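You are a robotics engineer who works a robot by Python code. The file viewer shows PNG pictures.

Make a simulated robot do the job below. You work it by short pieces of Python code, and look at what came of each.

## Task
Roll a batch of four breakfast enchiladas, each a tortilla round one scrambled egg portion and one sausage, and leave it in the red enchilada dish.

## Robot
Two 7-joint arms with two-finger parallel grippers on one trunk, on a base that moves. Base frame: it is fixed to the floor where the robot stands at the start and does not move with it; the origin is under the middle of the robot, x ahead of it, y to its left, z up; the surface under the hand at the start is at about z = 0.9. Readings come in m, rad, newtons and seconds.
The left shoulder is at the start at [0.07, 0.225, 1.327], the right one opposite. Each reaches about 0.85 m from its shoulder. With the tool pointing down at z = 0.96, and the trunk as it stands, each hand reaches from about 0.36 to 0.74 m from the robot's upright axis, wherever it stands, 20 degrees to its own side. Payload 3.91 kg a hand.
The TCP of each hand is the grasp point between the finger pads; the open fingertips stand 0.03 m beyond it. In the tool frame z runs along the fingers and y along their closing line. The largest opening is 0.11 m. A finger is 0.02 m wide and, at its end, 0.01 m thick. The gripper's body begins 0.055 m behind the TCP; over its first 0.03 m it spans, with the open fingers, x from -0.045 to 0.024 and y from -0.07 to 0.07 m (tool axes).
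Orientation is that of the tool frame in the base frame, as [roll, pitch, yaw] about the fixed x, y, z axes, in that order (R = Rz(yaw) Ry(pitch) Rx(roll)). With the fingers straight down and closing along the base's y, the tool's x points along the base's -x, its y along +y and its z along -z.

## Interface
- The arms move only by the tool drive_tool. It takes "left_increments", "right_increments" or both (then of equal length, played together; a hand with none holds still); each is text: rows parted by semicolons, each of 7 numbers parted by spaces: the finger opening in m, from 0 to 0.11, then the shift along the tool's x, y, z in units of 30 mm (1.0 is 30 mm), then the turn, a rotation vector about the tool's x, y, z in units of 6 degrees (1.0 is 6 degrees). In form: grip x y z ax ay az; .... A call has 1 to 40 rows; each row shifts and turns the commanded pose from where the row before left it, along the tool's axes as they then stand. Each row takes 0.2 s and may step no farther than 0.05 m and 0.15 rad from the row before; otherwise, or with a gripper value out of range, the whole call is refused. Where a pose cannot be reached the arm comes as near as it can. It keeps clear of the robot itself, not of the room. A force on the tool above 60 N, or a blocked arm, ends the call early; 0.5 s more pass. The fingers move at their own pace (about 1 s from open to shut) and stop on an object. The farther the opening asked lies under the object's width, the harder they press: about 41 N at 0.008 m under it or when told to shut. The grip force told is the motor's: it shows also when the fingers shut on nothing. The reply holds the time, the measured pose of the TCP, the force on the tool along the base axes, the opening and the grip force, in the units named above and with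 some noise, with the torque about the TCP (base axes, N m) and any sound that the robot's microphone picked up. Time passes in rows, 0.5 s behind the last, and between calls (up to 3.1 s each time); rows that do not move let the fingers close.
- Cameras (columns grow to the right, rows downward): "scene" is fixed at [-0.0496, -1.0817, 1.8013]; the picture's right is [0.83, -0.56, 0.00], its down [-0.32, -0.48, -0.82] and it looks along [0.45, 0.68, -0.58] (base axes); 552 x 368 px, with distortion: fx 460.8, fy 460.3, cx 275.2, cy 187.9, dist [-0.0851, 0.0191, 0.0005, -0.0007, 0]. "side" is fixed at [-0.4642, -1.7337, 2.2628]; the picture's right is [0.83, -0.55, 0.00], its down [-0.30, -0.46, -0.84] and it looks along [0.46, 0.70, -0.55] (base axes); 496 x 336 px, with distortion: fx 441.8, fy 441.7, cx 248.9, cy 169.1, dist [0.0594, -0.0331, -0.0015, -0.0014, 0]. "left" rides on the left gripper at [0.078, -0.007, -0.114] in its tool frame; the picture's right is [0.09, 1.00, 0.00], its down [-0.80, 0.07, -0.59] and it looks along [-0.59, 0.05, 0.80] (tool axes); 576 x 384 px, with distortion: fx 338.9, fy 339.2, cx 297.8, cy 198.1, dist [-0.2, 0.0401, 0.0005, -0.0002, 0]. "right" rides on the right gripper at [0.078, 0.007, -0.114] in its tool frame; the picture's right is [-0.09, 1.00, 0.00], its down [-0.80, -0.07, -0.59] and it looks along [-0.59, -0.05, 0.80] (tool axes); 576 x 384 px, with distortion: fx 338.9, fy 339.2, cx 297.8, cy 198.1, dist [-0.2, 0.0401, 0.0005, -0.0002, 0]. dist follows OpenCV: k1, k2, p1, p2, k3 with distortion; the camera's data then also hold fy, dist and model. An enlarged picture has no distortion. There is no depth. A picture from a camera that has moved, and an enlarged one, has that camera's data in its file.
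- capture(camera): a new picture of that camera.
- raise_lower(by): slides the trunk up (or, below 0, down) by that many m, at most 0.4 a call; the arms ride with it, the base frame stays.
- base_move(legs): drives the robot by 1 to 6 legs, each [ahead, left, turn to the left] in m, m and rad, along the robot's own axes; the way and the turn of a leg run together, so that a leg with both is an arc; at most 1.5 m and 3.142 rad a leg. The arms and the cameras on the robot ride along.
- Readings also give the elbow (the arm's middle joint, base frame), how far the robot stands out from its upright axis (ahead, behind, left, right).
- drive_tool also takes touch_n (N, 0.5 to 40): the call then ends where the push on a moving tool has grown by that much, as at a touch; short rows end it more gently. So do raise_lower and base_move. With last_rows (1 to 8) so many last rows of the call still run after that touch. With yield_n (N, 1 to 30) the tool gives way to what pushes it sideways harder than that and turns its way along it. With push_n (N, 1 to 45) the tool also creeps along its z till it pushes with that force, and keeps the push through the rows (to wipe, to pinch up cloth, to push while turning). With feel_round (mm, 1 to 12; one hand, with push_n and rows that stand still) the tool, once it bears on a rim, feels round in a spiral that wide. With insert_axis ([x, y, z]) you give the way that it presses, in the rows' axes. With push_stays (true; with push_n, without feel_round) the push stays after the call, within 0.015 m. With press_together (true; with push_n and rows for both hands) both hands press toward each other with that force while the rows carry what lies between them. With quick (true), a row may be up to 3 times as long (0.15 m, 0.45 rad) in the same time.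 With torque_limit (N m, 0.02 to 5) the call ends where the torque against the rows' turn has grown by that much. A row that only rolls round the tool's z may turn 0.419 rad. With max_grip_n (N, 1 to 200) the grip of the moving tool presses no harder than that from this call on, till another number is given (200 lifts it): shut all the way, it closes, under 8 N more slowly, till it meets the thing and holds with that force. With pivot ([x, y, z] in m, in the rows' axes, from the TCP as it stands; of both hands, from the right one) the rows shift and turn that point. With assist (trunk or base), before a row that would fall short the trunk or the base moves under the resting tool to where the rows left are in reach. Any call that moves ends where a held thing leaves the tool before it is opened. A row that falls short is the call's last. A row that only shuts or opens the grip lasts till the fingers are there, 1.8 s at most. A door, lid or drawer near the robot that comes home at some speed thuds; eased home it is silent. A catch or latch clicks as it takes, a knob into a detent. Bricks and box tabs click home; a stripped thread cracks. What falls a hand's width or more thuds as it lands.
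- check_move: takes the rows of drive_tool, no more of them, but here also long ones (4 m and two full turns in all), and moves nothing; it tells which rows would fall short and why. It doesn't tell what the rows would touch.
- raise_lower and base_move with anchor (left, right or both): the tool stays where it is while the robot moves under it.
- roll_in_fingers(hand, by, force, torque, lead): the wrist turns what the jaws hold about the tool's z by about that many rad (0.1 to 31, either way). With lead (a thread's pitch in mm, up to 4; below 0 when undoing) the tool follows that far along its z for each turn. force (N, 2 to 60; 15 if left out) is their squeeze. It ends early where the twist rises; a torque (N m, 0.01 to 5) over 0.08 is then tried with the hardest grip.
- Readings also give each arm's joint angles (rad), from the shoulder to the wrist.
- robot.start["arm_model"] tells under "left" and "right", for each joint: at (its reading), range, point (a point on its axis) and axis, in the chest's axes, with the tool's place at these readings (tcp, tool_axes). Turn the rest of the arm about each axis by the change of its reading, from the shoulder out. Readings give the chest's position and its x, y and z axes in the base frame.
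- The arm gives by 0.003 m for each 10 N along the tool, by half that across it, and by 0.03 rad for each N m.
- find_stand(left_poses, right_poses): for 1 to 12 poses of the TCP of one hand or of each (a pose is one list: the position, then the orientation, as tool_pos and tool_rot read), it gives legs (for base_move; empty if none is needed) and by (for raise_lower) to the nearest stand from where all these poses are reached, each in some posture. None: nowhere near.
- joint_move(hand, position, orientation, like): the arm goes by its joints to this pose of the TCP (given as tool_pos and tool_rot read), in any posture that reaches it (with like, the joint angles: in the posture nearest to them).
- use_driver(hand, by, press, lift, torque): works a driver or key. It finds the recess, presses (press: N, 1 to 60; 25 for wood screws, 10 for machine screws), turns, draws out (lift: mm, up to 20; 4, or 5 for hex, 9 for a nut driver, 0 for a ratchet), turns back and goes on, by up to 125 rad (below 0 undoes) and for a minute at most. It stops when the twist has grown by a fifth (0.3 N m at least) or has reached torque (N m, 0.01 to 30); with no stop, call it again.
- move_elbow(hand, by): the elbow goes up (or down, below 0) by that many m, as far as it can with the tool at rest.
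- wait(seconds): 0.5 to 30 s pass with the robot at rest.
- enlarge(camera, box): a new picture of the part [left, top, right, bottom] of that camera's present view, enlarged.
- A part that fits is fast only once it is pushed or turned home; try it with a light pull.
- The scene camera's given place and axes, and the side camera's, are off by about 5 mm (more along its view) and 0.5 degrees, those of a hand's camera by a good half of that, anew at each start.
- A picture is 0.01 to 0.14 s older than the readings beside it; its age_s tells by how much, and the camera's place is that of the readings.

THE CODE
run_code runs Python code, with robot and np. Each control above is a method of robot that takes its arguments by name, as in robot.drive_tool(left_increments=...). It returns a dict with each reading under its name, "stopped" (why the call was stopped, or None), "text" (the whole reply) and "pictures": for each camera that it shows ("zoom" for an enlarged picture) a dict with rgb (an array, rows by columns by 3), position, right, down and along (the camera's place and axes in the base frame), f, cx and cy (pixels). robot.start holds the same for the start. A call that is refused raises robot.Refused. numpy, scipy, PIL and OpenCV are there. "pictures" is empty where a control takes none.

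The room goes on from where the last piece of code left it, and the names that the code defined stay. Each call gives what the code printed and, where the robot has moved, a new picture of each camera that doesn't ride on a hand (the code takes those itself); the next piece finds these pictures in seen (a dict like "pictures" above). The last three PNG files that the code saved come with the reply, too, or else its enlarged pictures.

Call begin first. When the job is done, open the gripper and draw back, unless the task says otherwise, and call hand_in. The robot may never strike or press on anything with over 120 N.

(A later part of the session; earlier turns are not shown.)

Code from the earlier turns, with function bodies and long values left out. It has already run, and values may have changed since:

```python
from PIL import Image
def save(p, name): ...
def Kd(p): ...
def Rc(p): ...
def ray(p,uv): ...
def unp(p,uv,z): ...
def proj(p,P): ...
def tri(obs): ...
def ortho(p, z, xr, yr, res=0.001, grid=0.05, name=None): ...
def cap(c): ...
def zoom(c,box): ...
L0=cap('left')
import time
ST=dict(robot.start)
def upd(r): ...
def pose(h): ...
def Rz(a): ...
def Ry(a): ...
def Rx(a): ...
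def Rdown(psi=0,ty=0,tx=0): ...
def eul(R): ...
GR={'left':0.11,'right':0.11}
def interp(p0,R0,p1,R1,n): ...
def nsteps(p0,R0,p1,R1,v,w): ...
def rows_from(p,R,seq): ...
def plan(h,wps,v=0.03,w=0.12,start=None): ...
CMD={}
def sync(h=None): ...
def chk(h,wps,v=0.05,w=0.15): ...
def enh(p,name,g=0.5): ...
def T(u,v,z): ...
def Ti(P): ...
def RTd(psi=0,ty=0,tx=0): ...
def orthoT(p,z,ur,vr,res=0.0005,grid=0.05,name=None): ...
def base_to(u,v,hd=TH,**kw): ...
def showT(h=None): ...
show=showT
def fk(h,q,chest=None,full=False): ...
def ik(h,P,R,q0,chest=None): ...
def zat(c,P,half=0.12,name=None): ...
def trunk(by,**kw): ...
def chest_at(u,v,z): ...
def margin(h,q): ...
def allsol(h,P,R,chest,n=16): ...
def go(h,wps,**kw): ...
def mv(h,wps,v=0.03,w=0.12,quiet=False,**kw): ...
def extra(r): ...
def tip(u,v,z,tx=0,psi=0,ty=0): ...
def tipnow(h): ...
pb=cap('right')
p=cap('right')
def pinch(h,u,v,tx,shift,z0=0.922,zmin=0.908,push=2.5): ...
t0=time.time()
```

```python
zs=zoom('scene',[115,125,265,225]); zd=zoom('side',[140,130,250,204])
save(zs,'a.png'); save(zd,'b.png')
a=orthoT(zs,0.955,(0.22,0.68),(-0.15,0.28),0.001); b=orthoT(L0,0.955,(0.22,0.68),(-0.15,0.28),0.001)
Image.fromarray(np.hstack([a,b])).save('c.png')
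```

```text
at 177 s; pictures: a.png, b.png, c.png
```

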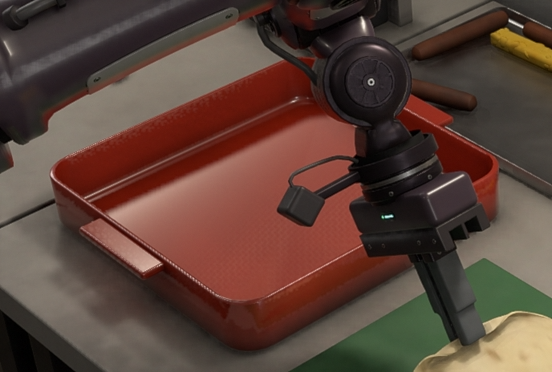

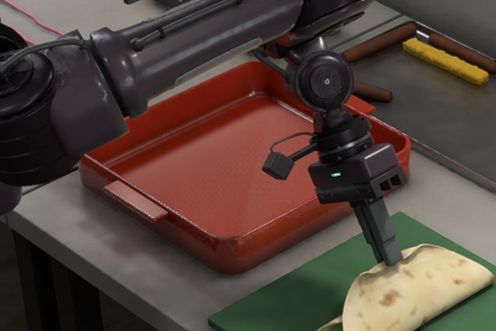

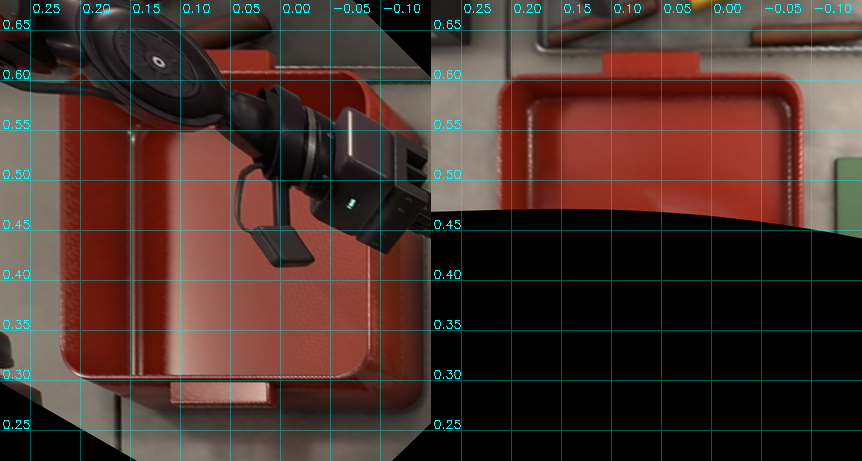

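```python
t0=time.time()
go('right',[tip(0.39,-0.248,0.958,36),tip(0.39,-0.234,0.943,40)],v=0.007)
save(cap('right'),'b.png');zat('scene',T(0.39,-0.28,0.93),0.15,'c.png')
print(tipnow('right'),time.time()-t0)
```

```text
right uvz [ 0.3913 -0.2154  0.9644] rv [40.  -0.1 -0. ] F [-0.3  0.4  0. ] w 0.0032 gf 14.3 t 179.9
[ 0.3913 -0.2347  0.9414] 14.739573001861572
at 180 s; pictures: scene, side, b.png, c.png
```

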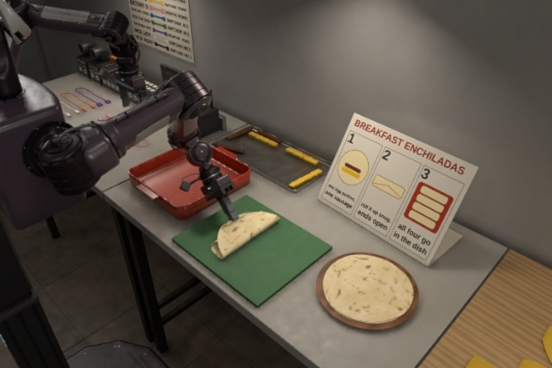

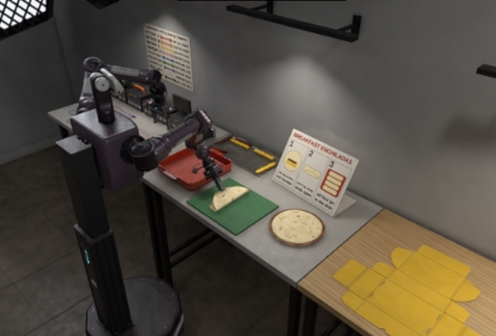

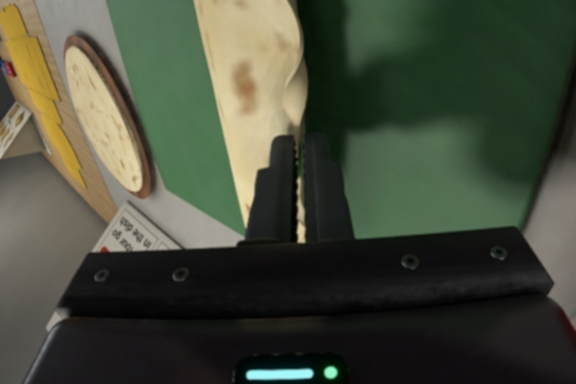

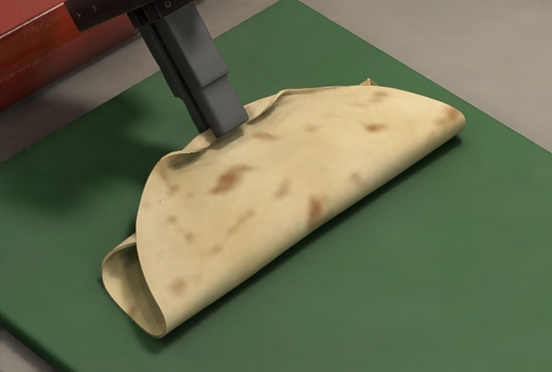

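```python
t0=time.time()
go('right',[tip(0.39,-0.232,0.930,40),(None,None,0.016,1),(None,None,0.016,1)],v=0.005)
zat('scene',T(0.39,-0.28,0.93),0.15,'a.png')
go('right',[tip(0.39,-0.21,0.931,38),tip(0.39,-0.20,0.96,30),tip(0.35,-0.26,1.03,0)+(0.11,)],v=0.015)
p=cap('right'); orthoT(p,0.93,(0.25,0.53),(-0.40,-0.15),0.0004,0.02,name='b.png');zat('scene',T(0.39,-0.28,0.93),0.15,'c.png')
print(tipnow('right'),time.time()-t0)
```

```text
right uvz [ 0.3914 -0.2138  0.9509] rv [40.1 -0.1 -0. ] F [ 0.1 -0.1  0.3] w 0.0163 gf 0.0 t 181.5
right uvz [ 0.3502 -0.2605  1.0586] rv [ 0.1 -0.  -0.4] F [ 0.   0.5 -0.2] w 0.1097 gf 0.0 t 185.2
[ 0.3502 -0.2605  1.0286] 17.895588636398315
at 185 s; pictures: scene, side, a.png, b.png, c.png
```

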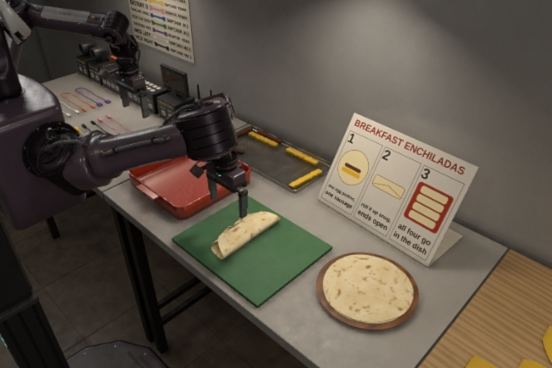

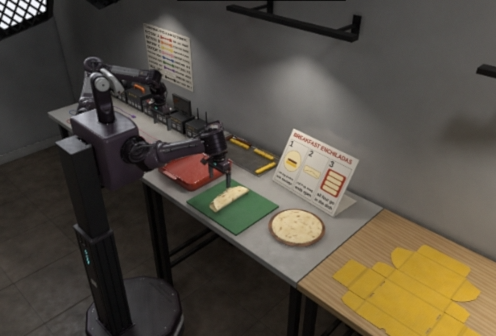

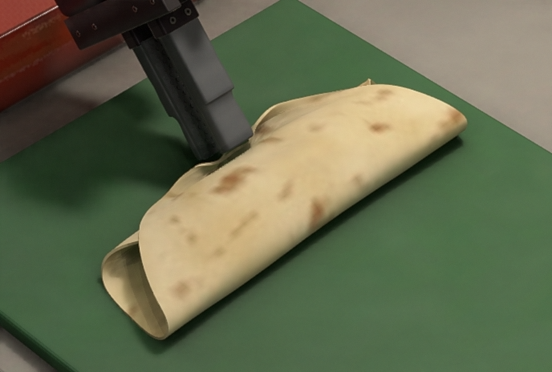

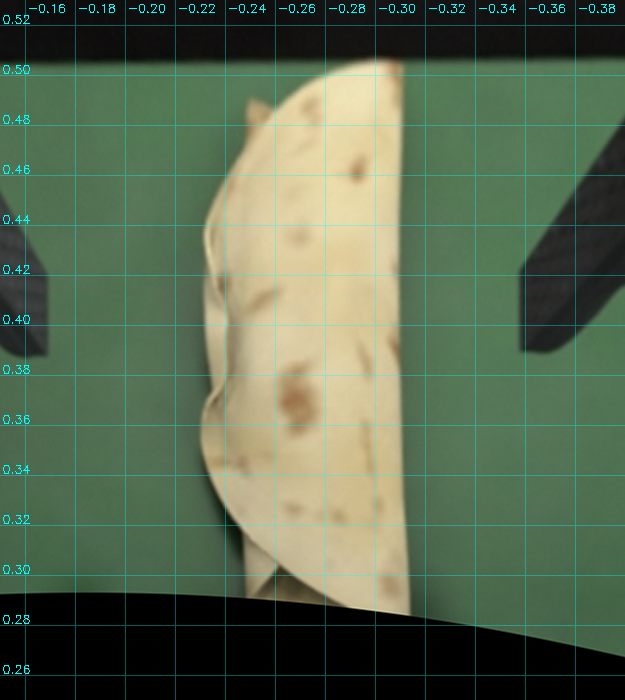

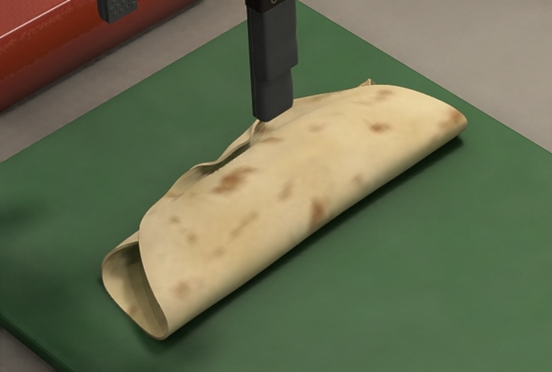

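```python
t0=time.time()
go('right',[(T(0.25,-0.275,0.99),RTd(0,-35),0.11)])
pb=cap('right'); save(pb,'a.png'); enh(zat('right',T(0.3,-0.275,0.93),0.07),'b.png',0.7)
go('right',[(T(0.37,-0.22,1.01),RTd(0,0,35),0.11)])
zat('right',T(0.39,-0.26,0.93),0.15,'c.png')
print(time.time()-t0)
```

```text
NOT MOVED: right hand would fall short: row 5 (row 5: joint 4 at its end (1 is at the shoulder); short by 0.009 m and 0.052 rad; another posture of the arm reaches the last pose; with assist the robot looks for a place from which the rows are in reach)
Traceback (most recent call last):
  File "code49", line 3, in <module>
    go('right',[(T(0.25,-0.275,0.99),RTd(0,-35),0.11)])
    ~~^^^^^^^^^^^^^^^^^^^^^^^^^^^^^^^^^^^^^^^^^^^^^^^^^
  File "code21", line 6, in go
    print('NOT MOVED:',r['text']); raise RuntimeError('unreachable')
                                   ^^^^^^^^^^^^^^^^^^^^^^^^^^^^^^^^^
RuntimeError: unreachable
at 185 s; pictures: scene, side
```

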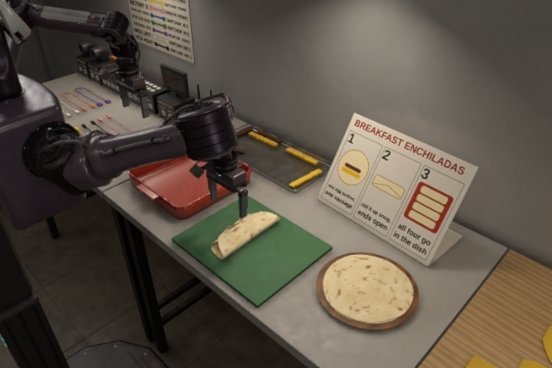

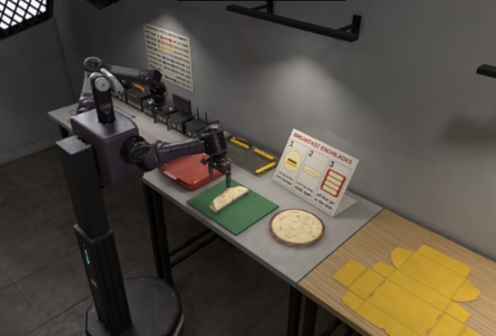

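```python
t0=time.time()
go('right',[(T(0.37,-0.22,1.01),RTd(0,0,35),0.11)])
zat('right',T(0.39,-0.26,0.93),0.15,'c.png')
go('right',[(T(0.42,-0.275,1.06),RTd(0,-10),0.11)])
base_to(-0.25,0.0)
go('right',[(T(0.25,-0.275,0.98),RTd(0,-50),0.11)])
pb=cap('right'); save(pb,'a.png'); enh(zat('right',T(0.3,-0.275,0.93),0.06),'b.png',0.7)
print(time.time()-t0)
```

```text
right uvz [ 0.3696 -0.2211  1.0089] rv [34.9  0.1  0. ] F [-0.2 -1.  -0.9] w 0.1097 gf 0.2 t 187.0
right uvz [ 0.4187 -0.2753  1.0578] rv [ -0.3 -10.   -0.3] F [-0.1  0.   0.4] w 0.1097 gf 0.1 t 188.8
base [-0.2514 -0.0027  0.    ] 11.974817918234205
right uvz [ 0.25   -0.2747  0.9793] rv [  0.1 -50.    0.3] F [-0.1 -1.  -0.8] w 0.1097 gf 0.0 t 193.1
17.34624671936035
at 193 s; pictures: scene, side, c.png, a.png, b.png
```

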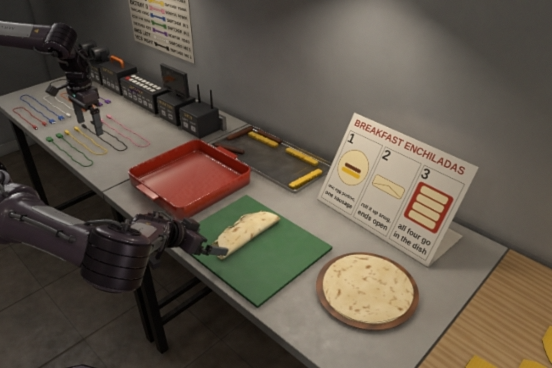

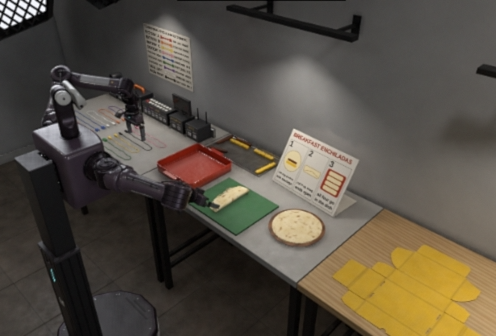

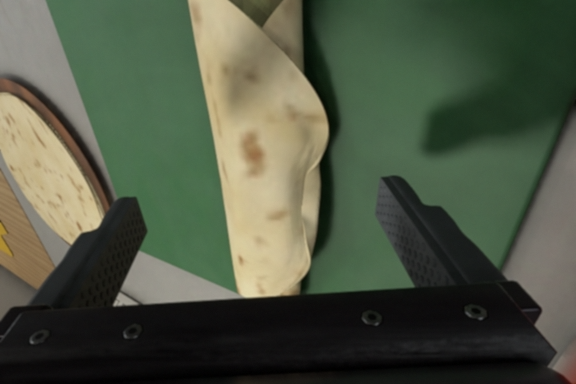

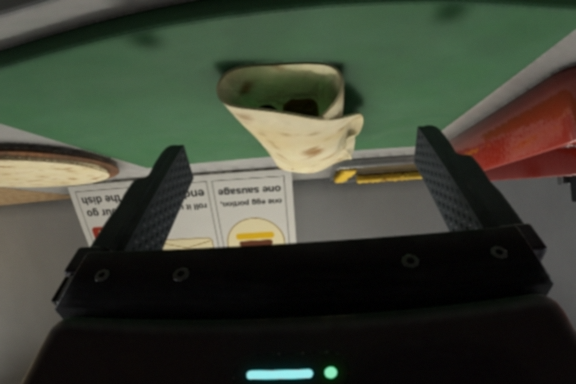

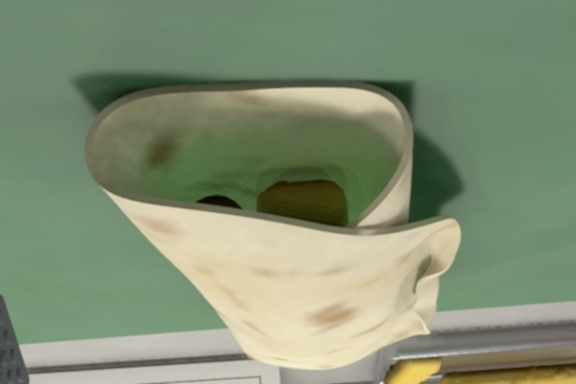

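```python
t0=time.time()
go('right',[(T(0.24,-0.283,1.03),RTd(0,-10),0.076)])
base_to(-0.11,0.0)
go('right',[tip(0.39,-0.283,0.96,0)+(0.076,)])
save(cap('right'),'a.png')
mv('right',[tip(0.39,-0.283,0.9165,0)],v=0.005,touch_n=6)
save(cap('right'),'b.png');zat('scene',T(0.39,-0.28,0.93),0.15,'c.png')
print(tipnow('right'),time.time()-t0)
```

```text
right uvz [ 0.24   -0.2824  1.0303] rv [ -0.1 -10.   -0.1] F [-1.1  0.3 -0.9] w 0.0887 gf 0.7 t 194.8
base [-0.1105  0.0035  0.    ] 11.917522138721123
right uvz [ 0.3896 -0.282   0.9899] rv [ 0.1  0.2 -0. ] F [-0.1  0.8  0.4] w 0.0754 gf 0.0 t 198.4
right uvz [ 0.3902 -0.2827  0.9472] rv [-0.  -0.1 -0.1] F [-1.   0.3  2.9] w 0.0754 gf 0.0 t 200.6
[ 0.3903 -0.2827  0.9172] 20.74333095550537
at 201 s; pictures: scene, side, a.png, b.png, c.png
```

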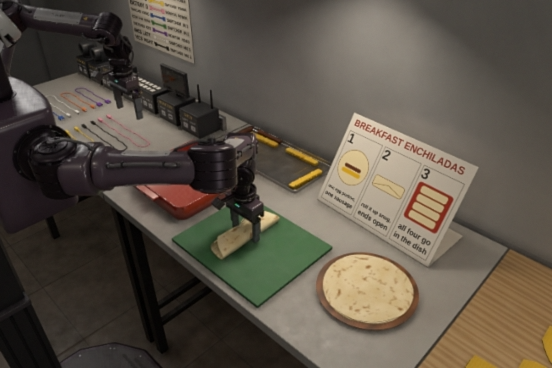

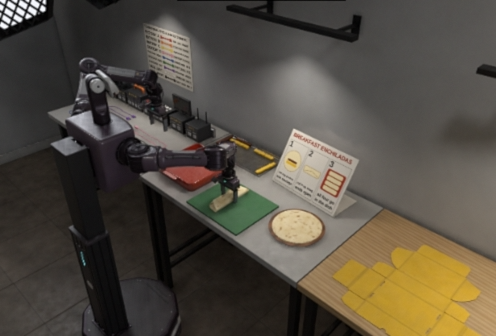

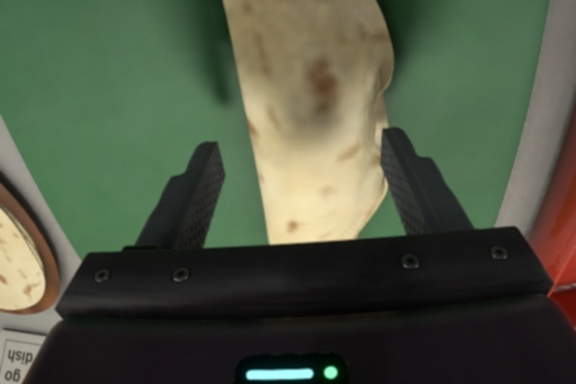

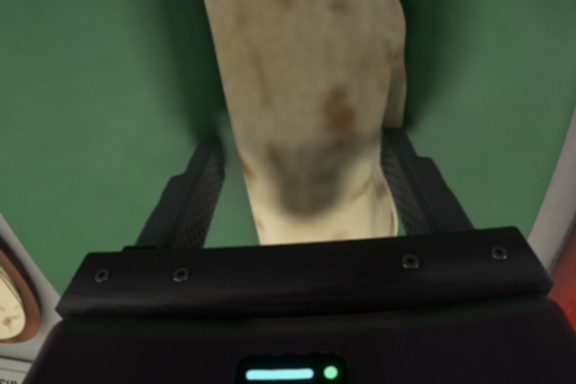

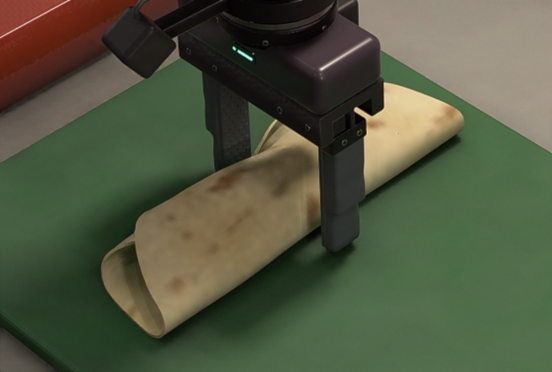

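```python
t0=time.time()
mv('right',[tip(0.39,-0.283,0.9175,0)+(None,1),tip(0.39,-0.276,0.9175,0)+(0.05,5),(None,None,0.05,3)],max_grip_n=8)
save(cap('right'),'b.png');zat('scene',T(0.39,-0.28,0.93),0.15,'c.png')
print(tipnow('right'),time.time()-t0)
```

```text
right uvz [ 0.3898 -0.2753  0.9473] rv [-0.2  0.1 -0.2] F [ 0.5 -0.5  0.5] w 0.0522 gf 1.2 t 202.8
[ 0.3897 -0.2751  0.9173] 20.39147138595581
at 203 s; pictures: scene, side, b.png, c.png
```

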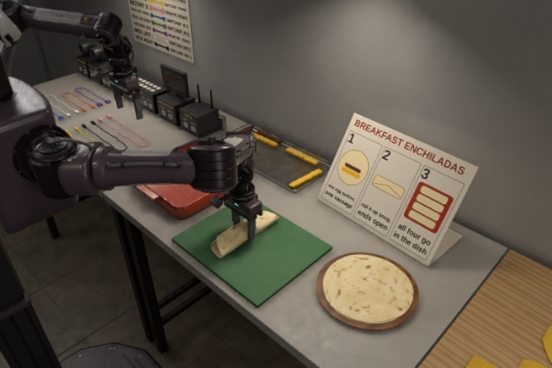

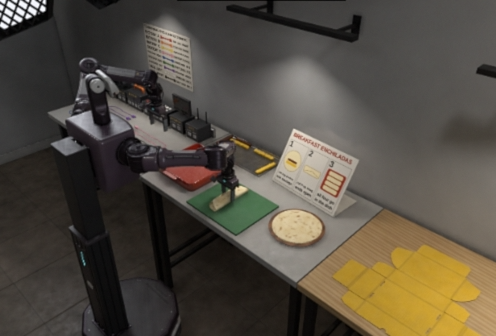

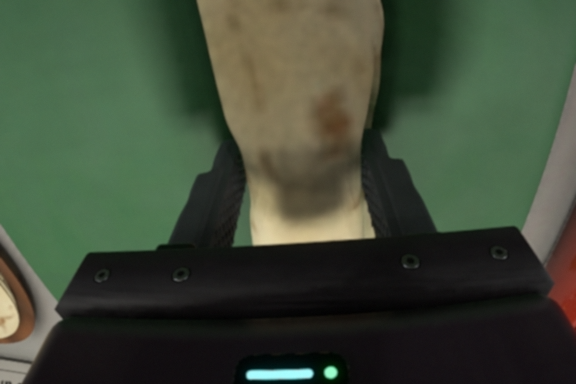

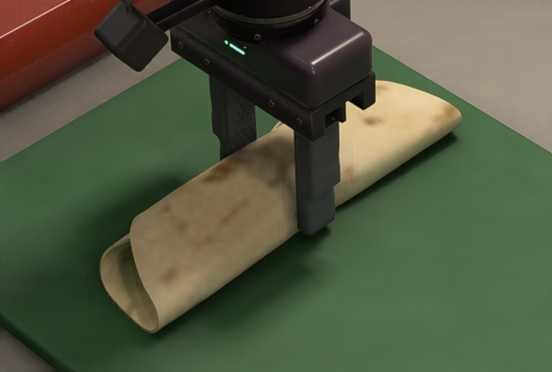

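```python
t0=time.time()
mv('right',[(None,None,0.04,1),(None,None,0.04,3)],max_grip_n=6)
save(cap('right'),'a.png')
mv('right',[(None,None,0.075,1),tip(0.39,-0.276,0.96,0),tip(0.35,-0.276,1.03,0)+(0.11,)],max_grip_n=200)
p=cap('right'); orthoT(p,0.93,(0.25,0.53),(-0.40,-0.15),0.0004,0.02,name='b.png');zat('scene',T(0.39,-0.28,0.93),0.15,'c.png')
print(tipnow('right'),time.time()-t0)
```

```text
right uvz [ 0.3898 -0.2753  0.9473] rv [-0.2  0.2 -0.1] F [ 0.4  0.1 -0.8] w 0.0511 gf 6.4 t 204.1
right uvz [ 0.3518 -0.2759  1.0597] rv [ 0.  -0.3 -0.1] F [ 0.8 -0.5  0.2] w 0.1101 gf 0.0 t 206.4
[ 0.352  -0.2759  1.0297] 25.254146337509155
at 206 s; pictures: scene, side, a.png, b.png, c.png
```

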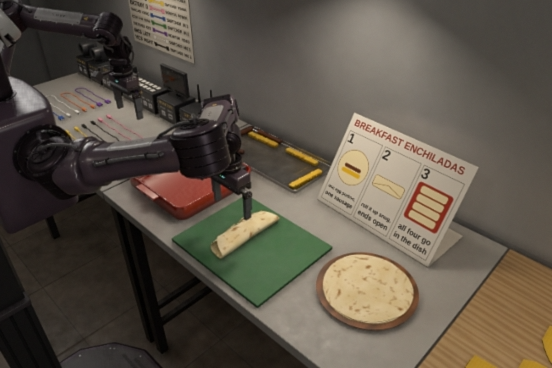

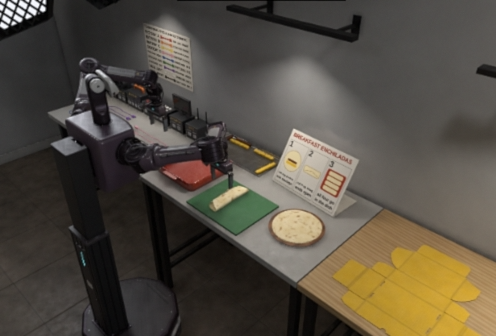

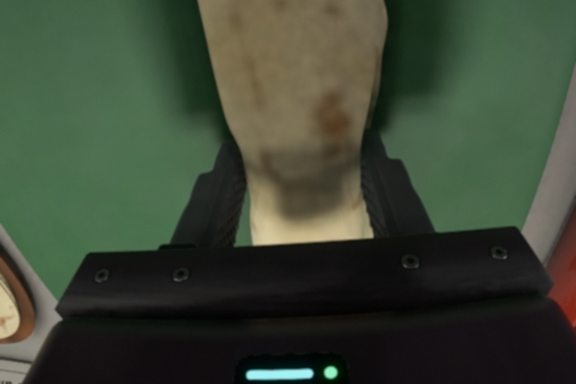

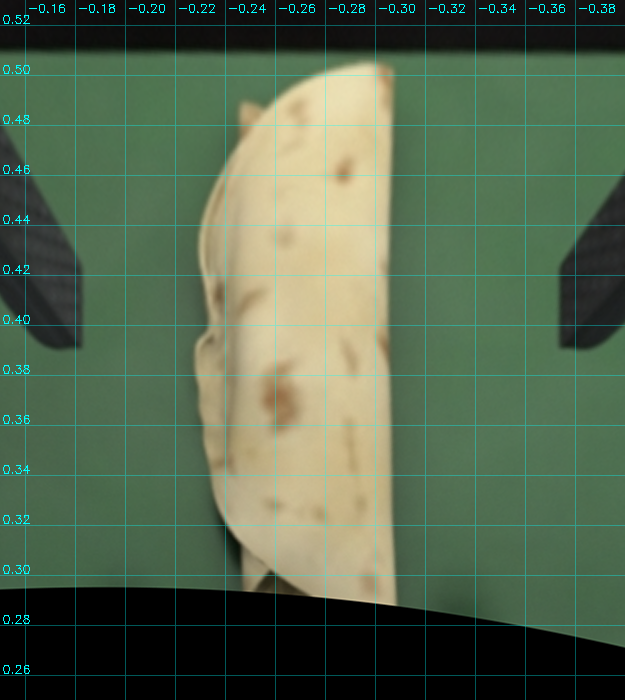

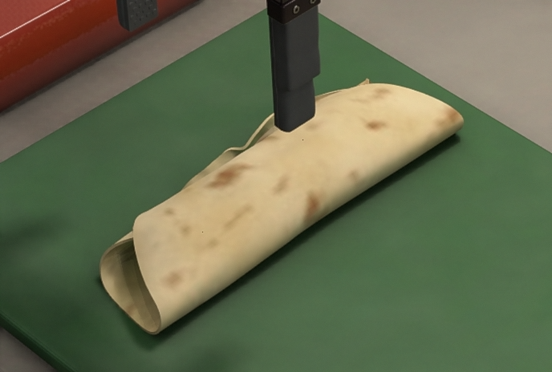

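```python
t0=time.time()
go('right',[tip(0.385,-0.238,0.97,5)+(0.0,),(None,None,0.0,1),tip(0.385,-0.238,0.945,5)],max_grip_n=200)
mv('right',[tip(0.385,-0.238,0.910,5)],v=0.004,touch_n=3)
save(cap('right'),'a.png')
P,R=CMD['right']
mv('right',[(None,None,0.0,2),(P+T(0,0.025,0),None,0.0,8)],push_n=3)
save(cap('right'),'b.png');zat('scene',T(0.39,-0.26,0.93),0.15,'c.png')
print(tipnow('right'),time.time()-t0)
```

```text
right uvz [ 0.3846 -0.2354  0.9743] rv [ 5.4  0.2 -0.1] F [ 0.9  0.1 -0.9] w 0.0 gf 32.0 t 207.8
  >> stopped in row 9 (right hand): the force on the tool changed by as much as was asked; the commanded pose now lies on the row's line, as far along as the tool got
right uvz [ 0.3853 -0.2348  0.9441] rv [ 5.3  0.2 -0.1] F [-0.3 -1.1  1.8] w 0.0 gf 31.8 t 210.2
right uvz [ 0.3864 -0.2108  0.943 ] rv [ 5.4  0.2 -0.1] F [-0.8 -2.1  3.7] w 0.0 gf 32.1 t 212.6
[ 0.3863 -0.2137  0.9131] 23.713378429412842
at 213 s; pictures: scene, side, a.png, b.png, c.png
```

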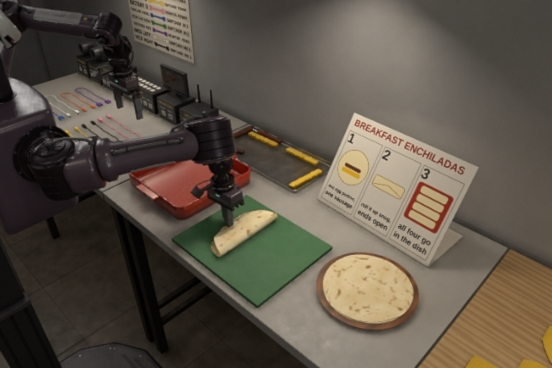

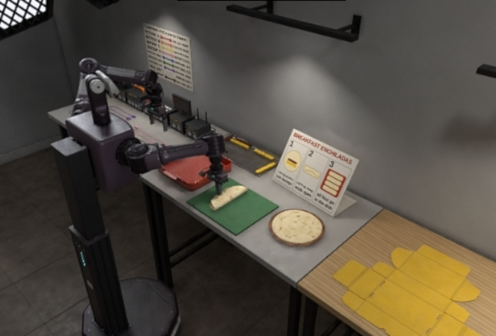

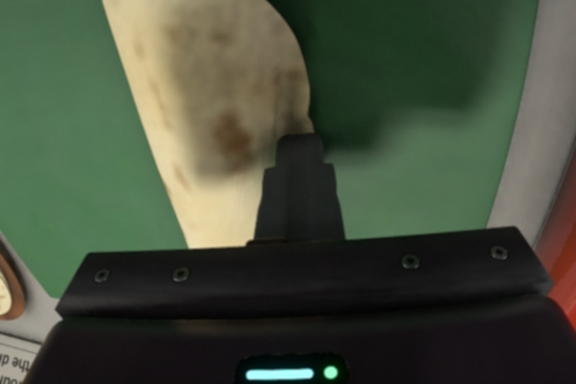

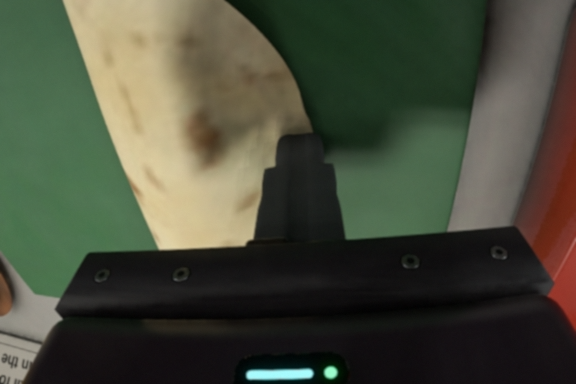

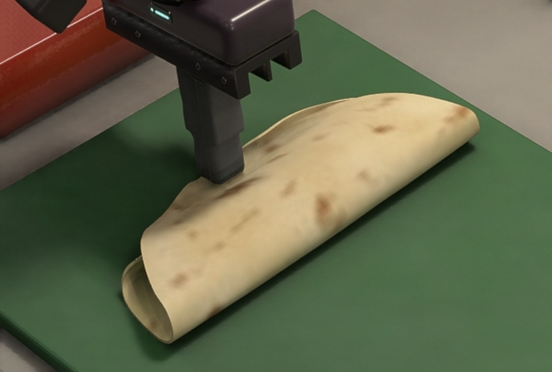

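```python
t0=time.time()
P,R=CMD['right']
mv('right',[(P+T(0,0.025,0),None,0.0,8)],push_n=3)
zat('scene',T(0.39,-0.26,0.93),0.15,'a.png')
go('right',[tip(0.385,-0.19,0.96,5),tip(0.35,-0.25,1.03,0)+(0.11,)])
p=cap('right'); orthoT(p,0.925,(0.25,0.53),(-0.38,-0.13),0.0004,0.02,name='b.png');zat('scene',T(0.39,-0.26,0.93),0.15,'c.png')
print(tipnow('right'),time.time()-t0)
```

```text
right uvz [ 0.3862 -0.1852  0.9418] rv [5.4 0.2 0. ] F [-0.3 -3.8  2.8] w 0.0 gf 31.9 t 214.7
right uvz [ 0.351  -0.2512  1.0607] rv [-0.   0.2 -0.2] F [ 1.3 -0.6  0.4] w 0.1102 gf 0.1 t 216.6
[ 0.3508 -0.2511  1.0307] 16.214027166366577
at 217 s; pictures: scene, side, a.png, b.png, c.png
```

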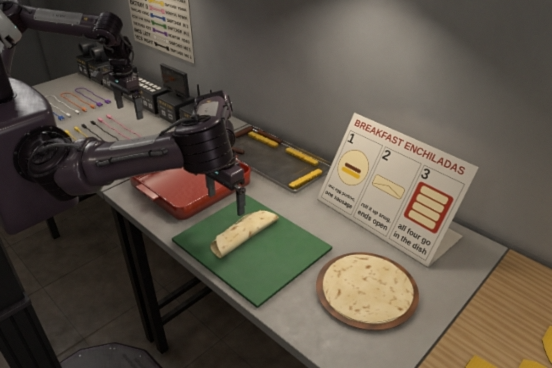

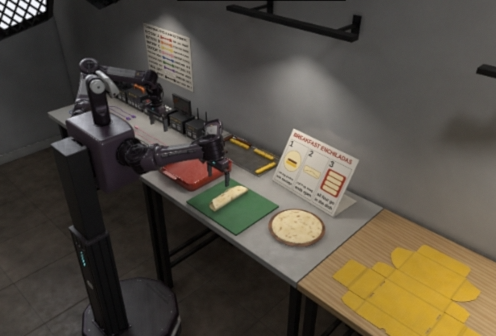

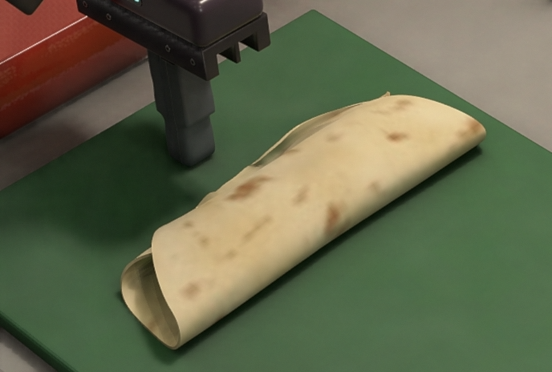

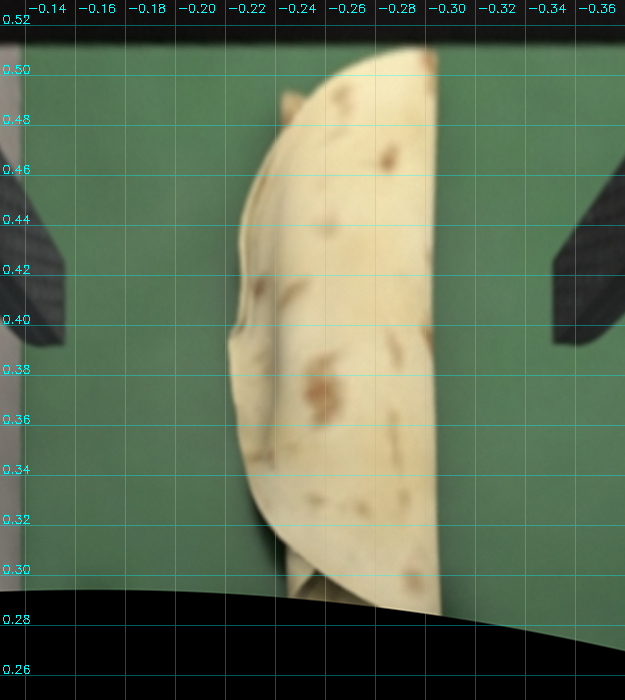

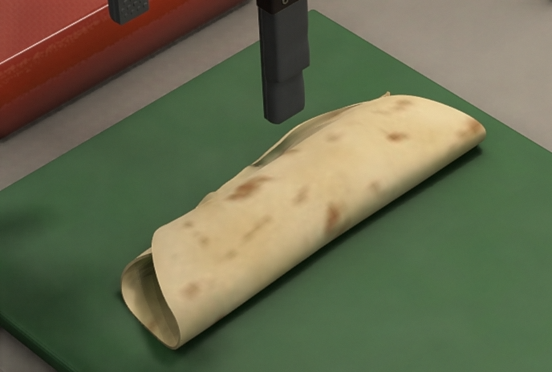

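```python
t0=time.time()
go('right',[tip(0.39,-0.279,0.97,0)+(0.0,),(None,None,0.0,1),tip(0.39,-0.279,0.955,0)],max_grip_n=200)
mv('right',[tip(0.39,-0.279,0.925,0)],v=0.003,touch_n=2)
print(tipnow('right'))
zat('scene',T(0.39,-0.28,0.93),0.15,'a.png')
P,R=CMD['right']
mv('right',[(None,None,0.0,1),(P+T(0,-0.035,0),None,0.0,10)],push_n=1.5)
save(cap('right'),'b.png');zat('scene',T(0.39,-0.28,0.93),0.15,'c.png')
print(tipnow('right'),time.time()-t0)
```

```text
right uvz [ 0.3908 -0.2793  0.9839] rv [ 0.1 -0.  -0.1] F [-0.7  0.2  0.4] w 0.0003 gf 31.8 t 218.2
  >> stopped in row 7 (right hand): the force on the tool changed by as much as was asked; the commanded pose now lies on the row's line, as far along as the tool got
right uvz [ 0.391  -0.28    0.9685] rv [ 0.1 -0.  -0.1] F [0.1 0.3 0.8] w 0.0003 gf 32.3 t 220.2
[ 0.391  -0.2801  0.9385]
right uvz [ 0.3907 -0.316   0.967 ] rv [ 0.1 -0.  -0.1] F [-0.2 -0.5 -0.7] w 0.0003 gf 31.3 t 222.8
[ 0.3907 -0.3161  0.937 ] 27.01446223258972
at 223 s; pictures: scene, side, a.png, b.png, c.png
```

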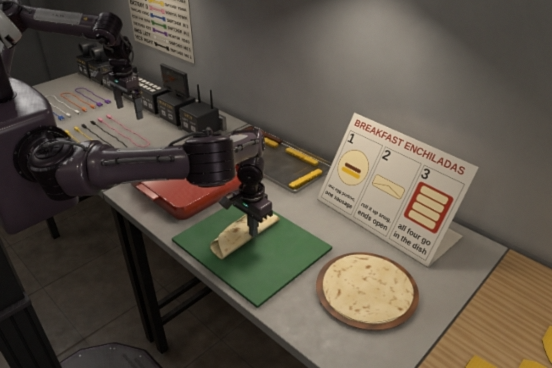

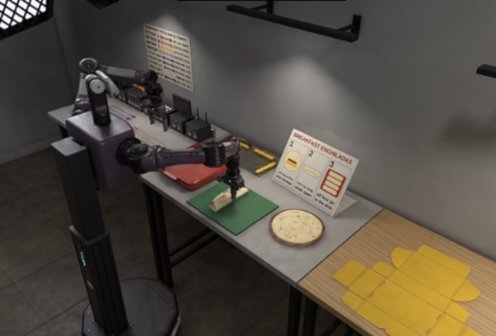

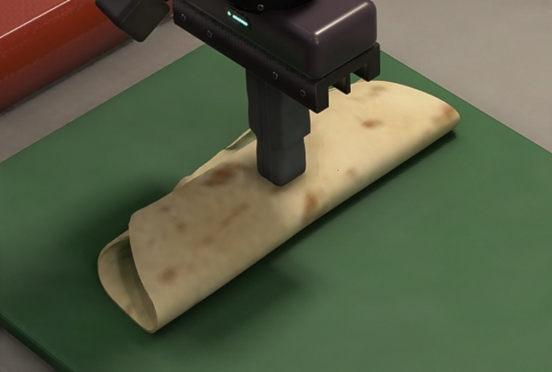

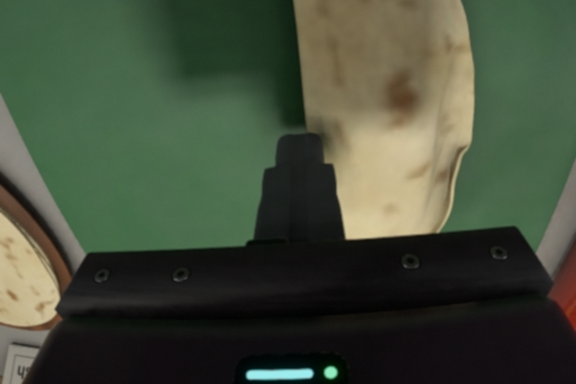

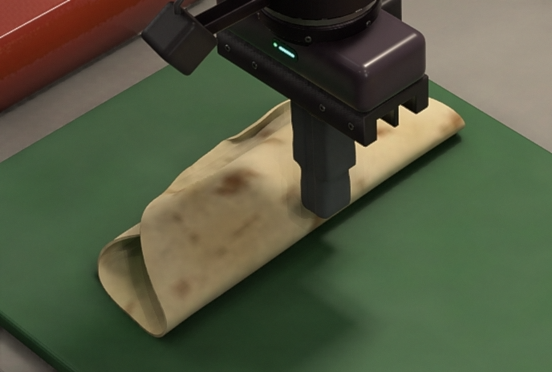

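```python
go('right',[tip(0.39,-0.32,0.96,0),tip(0.35,-0.28,1.03,0)+(0.11,)])
p=cap('right'); orthoT(p,0.925,(0.25,0.53),(-0.40,-0.15),0.0004,0.02,name='b.png')
def track(h,poses,b,q0):
    out=[];q=np.array(q0)
    for P,R in poses:
        q,e,a=ik(h,P,R,q,chest_at(*b)); out.append((float(round(e,3)),float(round(a,2)),float(round(margin(h,q),2))))
    return out,np.round(q,2),np.round(Ti(fk(h,q,chest_at(*b),True)[2][3]),2)
print(ST['right_joint angles'],ST['left_joint angles'])
for b in [(-0.11,-0.2,1.32),(-0.11,-0.3,1.32),(-0.11,-0.25,1.38)]:
    print(b)
    print(' R',track('right',[tip(0.41,-0.275,0.917,0)]+[tip(0.41,-0.28,1.06,a) for a in(0,-30,-60,-90)],b,ST['right_joint angles']))
    print(' L',track('left',[tip(0.38,-0.1,1.06,0)]+[tip(0.38,-0.2,1.06,a) for a in(30,60,90)]+[tip(0.38,-0.31,1.06,90)],b,ST['left_joint angles']))
```

```text
right uvz [ 0.3498 -0.2811  1.0604] rv [-0.   0.  -0.1] F [-0.5 -0.5  0.4] w 0.098 gf 1.8 t 224.4
[2.011, 0.983, -2.1, 1.883, -1.347, 0.176, 2.424] [2.351, 0.749, -2.224, 1.845, -1.347, 0.504, 2.548]
(-0.11, -0.2, 1.32)
 R ([(0.0, 0.0, 0.26), (0.0, 0.0, 0.24), (0.0, 0.0, 0.39), (0.0, 0.0, 0.56), (0.0, 0.0, 0.64)], array([ 0.73,  0.81, -0.93,  1.34, -0.83,  0.99,  2.06]), array([ 0.11, -0.63,  1.17]))
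 L ([(0.0, 0.0, 0.18), (0.0, 0.0, 0.28), (0.0, 0.0, 0.56), (0.0, 0.0, 0.66), (0.0, 0.0, 0.68)], array([ 0.6 ,  0.43, -0.83,  1.45, -0.79,  0.52,  2.08]), array([0.13, 0.14, 1.1 ]))
(-0.11, -0.3, 1.32)
 R ([(0.0, 0.0, 0.21), (0.0, 0.0, 0.15), (0.0, 0.0, 0.33), (0.0, 0.0, 0.54), (0.0, 0.0, 0.65)], array([ 0.69,  0.61, -0.86,  1.37, -0.82,  0.75,  2.08]), array([ 0.13, -0.68,  1.13]))
 L ([(0.0, 0.0, 0.22), (0.0, 0.0, 0.38), (0.0, 0.0, 0.57), (0.0, 0.0, 0.65), (0.0, 0.0, 0.66)], array([ 0.58,  0.67, -0.8 ,  1.51, -0.81,  0.71,  2.1 ]), array([0.1 , 0.1 , 1.12]))
(-0.11, -0.25, 1.38)
 R ([(0.0, 0.0, 0.24), (0.0, 0.0, 0.22), (0.0, 0.0, 0.41), (0.0, 0.0, 0.58), (0.0, 0.0, 0.66)], array([ 0.72,  0.65, -1.02,  1.19, -0.8 ,  0.95,  1.95]), array([ 0.13, -0.64,  1.2 ]))
 L ([(0.0, 0.0, 0.25), (0.0, 0.0, 0.41), (0.0, 0.0, 0.59), (0.0, 0.0, 0.67), (0.0, 0.0, 0.69)], array([ 0.6 ,  0.51, -0.91,  1.32, -0.78,  0.7 ,  1.96]), array([0.12, 0.11, 1.16]))
at 224 s; pictures: scene, side, b.png
```

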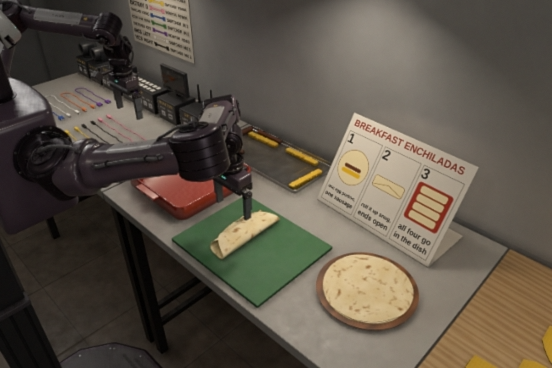

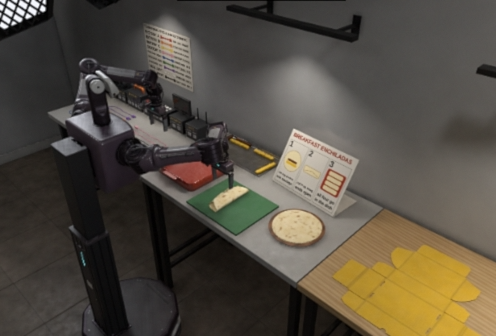

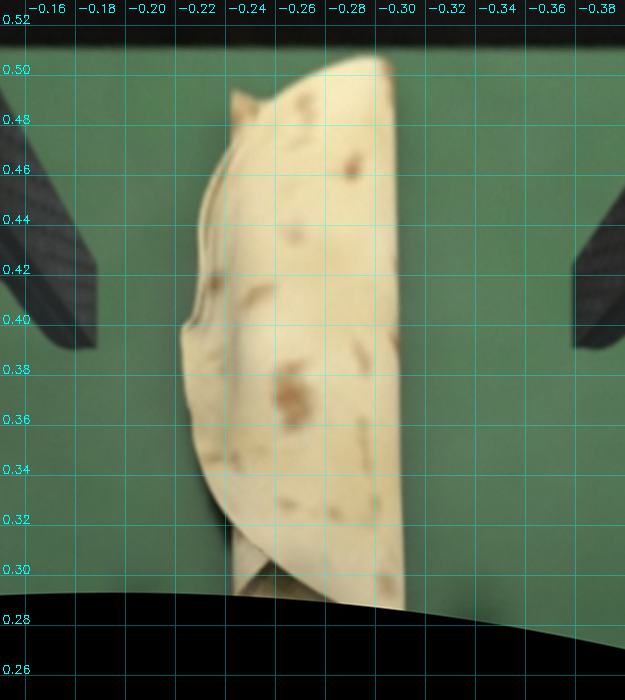

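```python
t0=time.time()
go('right',[tip(0.405,-0.2795,0.96,0)+(0.076,),(None,None,0.076,1)])
mv('right',[tip(0.405,-0.2795,0.9165,0)],v=0.006,touch_n=6)
mv('right',[tip(0.405,-0.2795,0.9165,0)+(0.04,1),tip(0.405,-0.271,0.9165,0)+(0.04,3),(None,None,0.04,3)],max_grip_n=8)
save(cap('right'),'a.png')
mv('right',[tip(0.405,-0.271,0.96,0)],v=0.01)
save(cap('right'),'b.png');zat('scene',T(0.39,-0.27,0.96),0.15,'c.png')
print(tipnow('right'),time.time()-t0)
```

```text
right uvz [ 0.4062 -0.2781  0.9885] rv [-0.   0.  -0.1] F [-0.3 -0.  -0.7] w 0.0758 gf 0.0 t 226.4
right uvz [ 0.4062 -0.2794  0.9472] rv [-0.   0.  -0.1] F [-0.4 -0.1  1. ] w 0.0758 gf 0.1 t 228.6
right uvz [ 0.4053 -0.2704  0.9473] rv [ 0.1  0.2 -0.2] F [-1.2 -0.4  1.7] w 0.0508 gf 10.5 t 232.6
right uvz [ 0.4057 -0.2714  0.9906] rv [-0.   0.2 -0.1] F [ 0.4 -0.5 -1.9] w 0.0508 gf 10.8 t 234.0
[ 0.4056 -0.2714  0.9606] 62.455437421798706
at 234 s; pictures: scene, side, a.png, b.png, c.png
```

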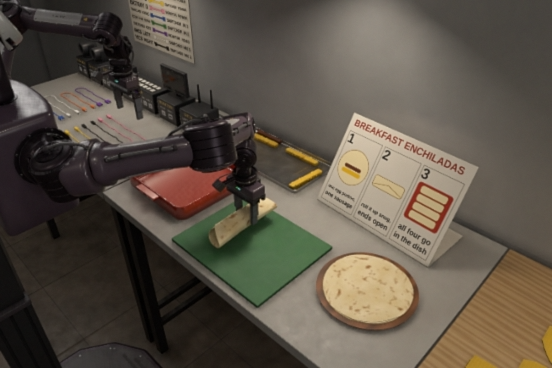

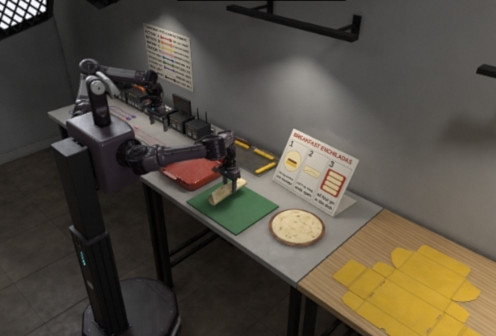

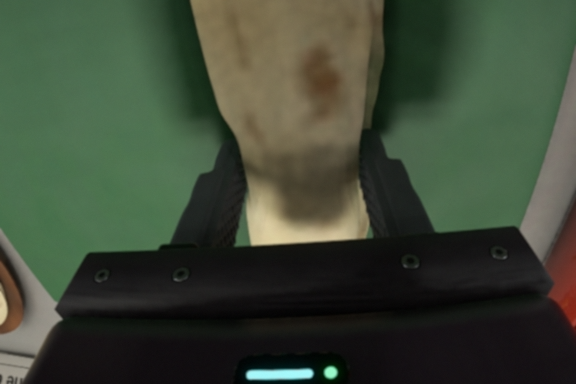

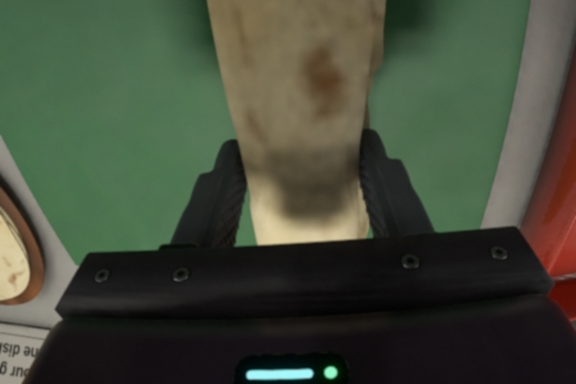

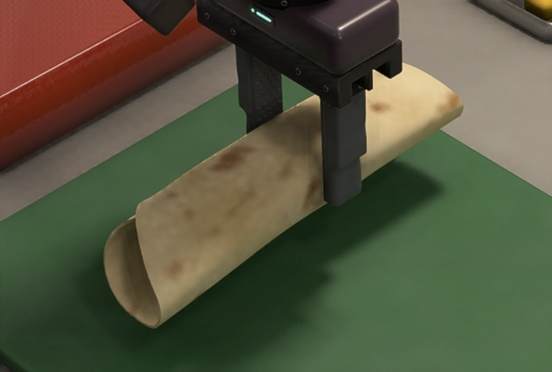

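```python
t0=time.time()
go('right',[tip(0.405,-0.275,1.02,-25),tip(0.405,-0.29,1.06,-90)],w=0.15)
base_to(-0.11,-0.18,anchor='right'); show()
go('left',[tip(0.372,-0.13,1.10,45)+(0.10,),tip(0.372,-0.22,1.06,90)],w=0.15)
p=cap('left'); save(p,'a.png'); save(cap('right'),'b.png');zat('scene',T(0.39,-0.29,1.06),0.18,'c.png')
print(tipnow('right'),tipnow('left'),time.time()-t0)
```

```text
right uvz [ 0.4068 -0.3206  1.0608] rv [-90.    0.1   0.2] F [ 0.8 -0.3 -1.4] w 0.0508 gf 10.8 t 237.4
base [-0.1069 -0.1808  0.    ] 12.032113697747288
left uvz [0.3661 0.0534 1.1669] rv [ 0.3 -0.  -0.4] F [ 0.2  0.3 -0.1] w 0.1093 gf 0.1 t 242.5
right uvz [ 0.4064 -0.3193  1.0604] rv [-89.9   0.1   0.2] F [ 0.3  0.3 -1.2] w 0.0508 gf 10.6 t 242.5
left uvz [ 0.3717 -0.1902  1.0615] rv [90.1 -0.  -0.2] F [-0.7 -0.7 -0.8] w 0.1018 gf 0.1 t 245.8
[ 0.4054 -0.2894  1.0605] [ 0.3717 -0.2202  1.0616] 58.40792775154114
at 246 s; pictures: scene, side, a.png, b.png, c.png
```

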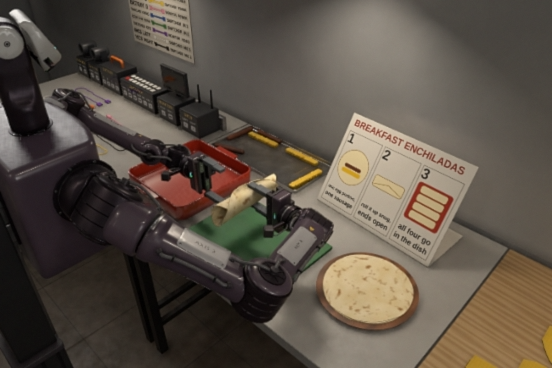

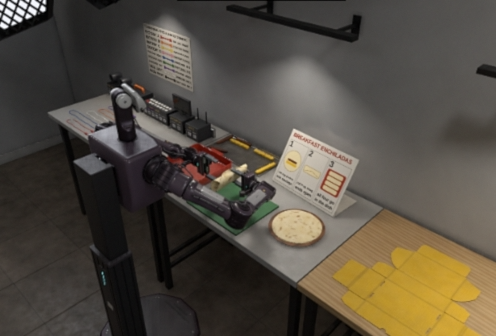

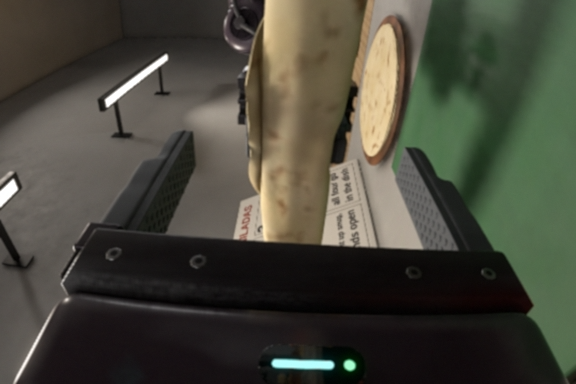

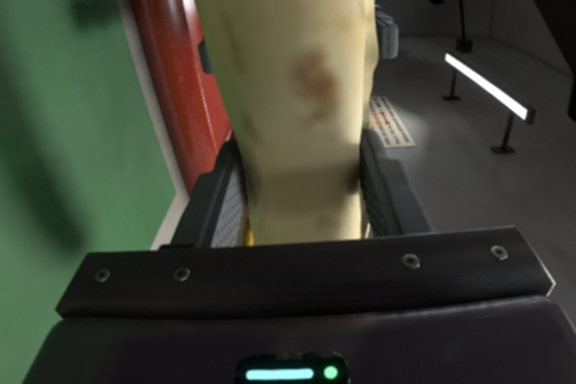

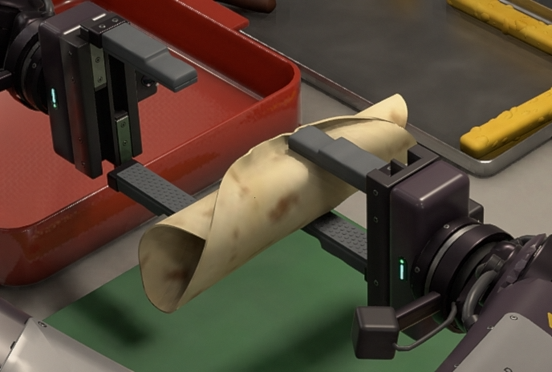

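```python
t0=time.time()
go('left',[tip(0.375,-0.28,1.0595,90),tip(0.375,-0.308,1.0595,90)],v=0.012,touch_n=5)
zat('scene',T(0.39,-0.29,1.06),0.15,'a.png')
mv('left',[(None,None,0.062,1)],max_grip_n=200)
mv('left',[(None,None,0.04,1),(None,None,0.04,1)],max_grip_n=8)
save(cap('left'),'b.png');zat('scene',T(0.39,-0.29,1.06),0.15,'c.png'); show()
print(tipnow('right'),tipnow('left'),time.time()-t0)
```

```text
left uvz [ 0.3762 -0.2784  1.0606] rv [90.   0.1 -0.3] F [ 0.3 -0.6  0.1] w 0.1004 gf 0.0 t 250.5
left uvz [ 0.3762 -0.2781  1.0608] rv [90.   0.1 -0.3] F [-0.1 -0.2 -0.1] w 0.0625 gf 0.1 t 251.5
  >> stopped in row 1 (left hand): the held thing left the tool; the commanded pose is now the measured one
left uvz [ 0.3767 -0.2783  1.0601] rv [90.   0.2 -0.2] F [-0.5 -0.1 -1.3] w 0.0395 gf 0.4 t 253.8
left uvz [ 0.3767 -0.2783  1.0601] rv [90.   0.2 -0.2] F [-0.5 -0.1 -1.3] w 0.0395 gf 0.4 t 253.8
right uvz [ 0.4058 -0.3191  1.0609] rv [-90.    0.2   0.4] F [ 0.5 -0.1 -1.2] w 0.0423 gf 0.2 t 253.8
[ 0.4059 -0.2891  1.0609] [ 0.3767 -0.3083  1.0601] 35.63005805015564
at 254 s; pictures: scene, side, a.png, b.png, c.png
```

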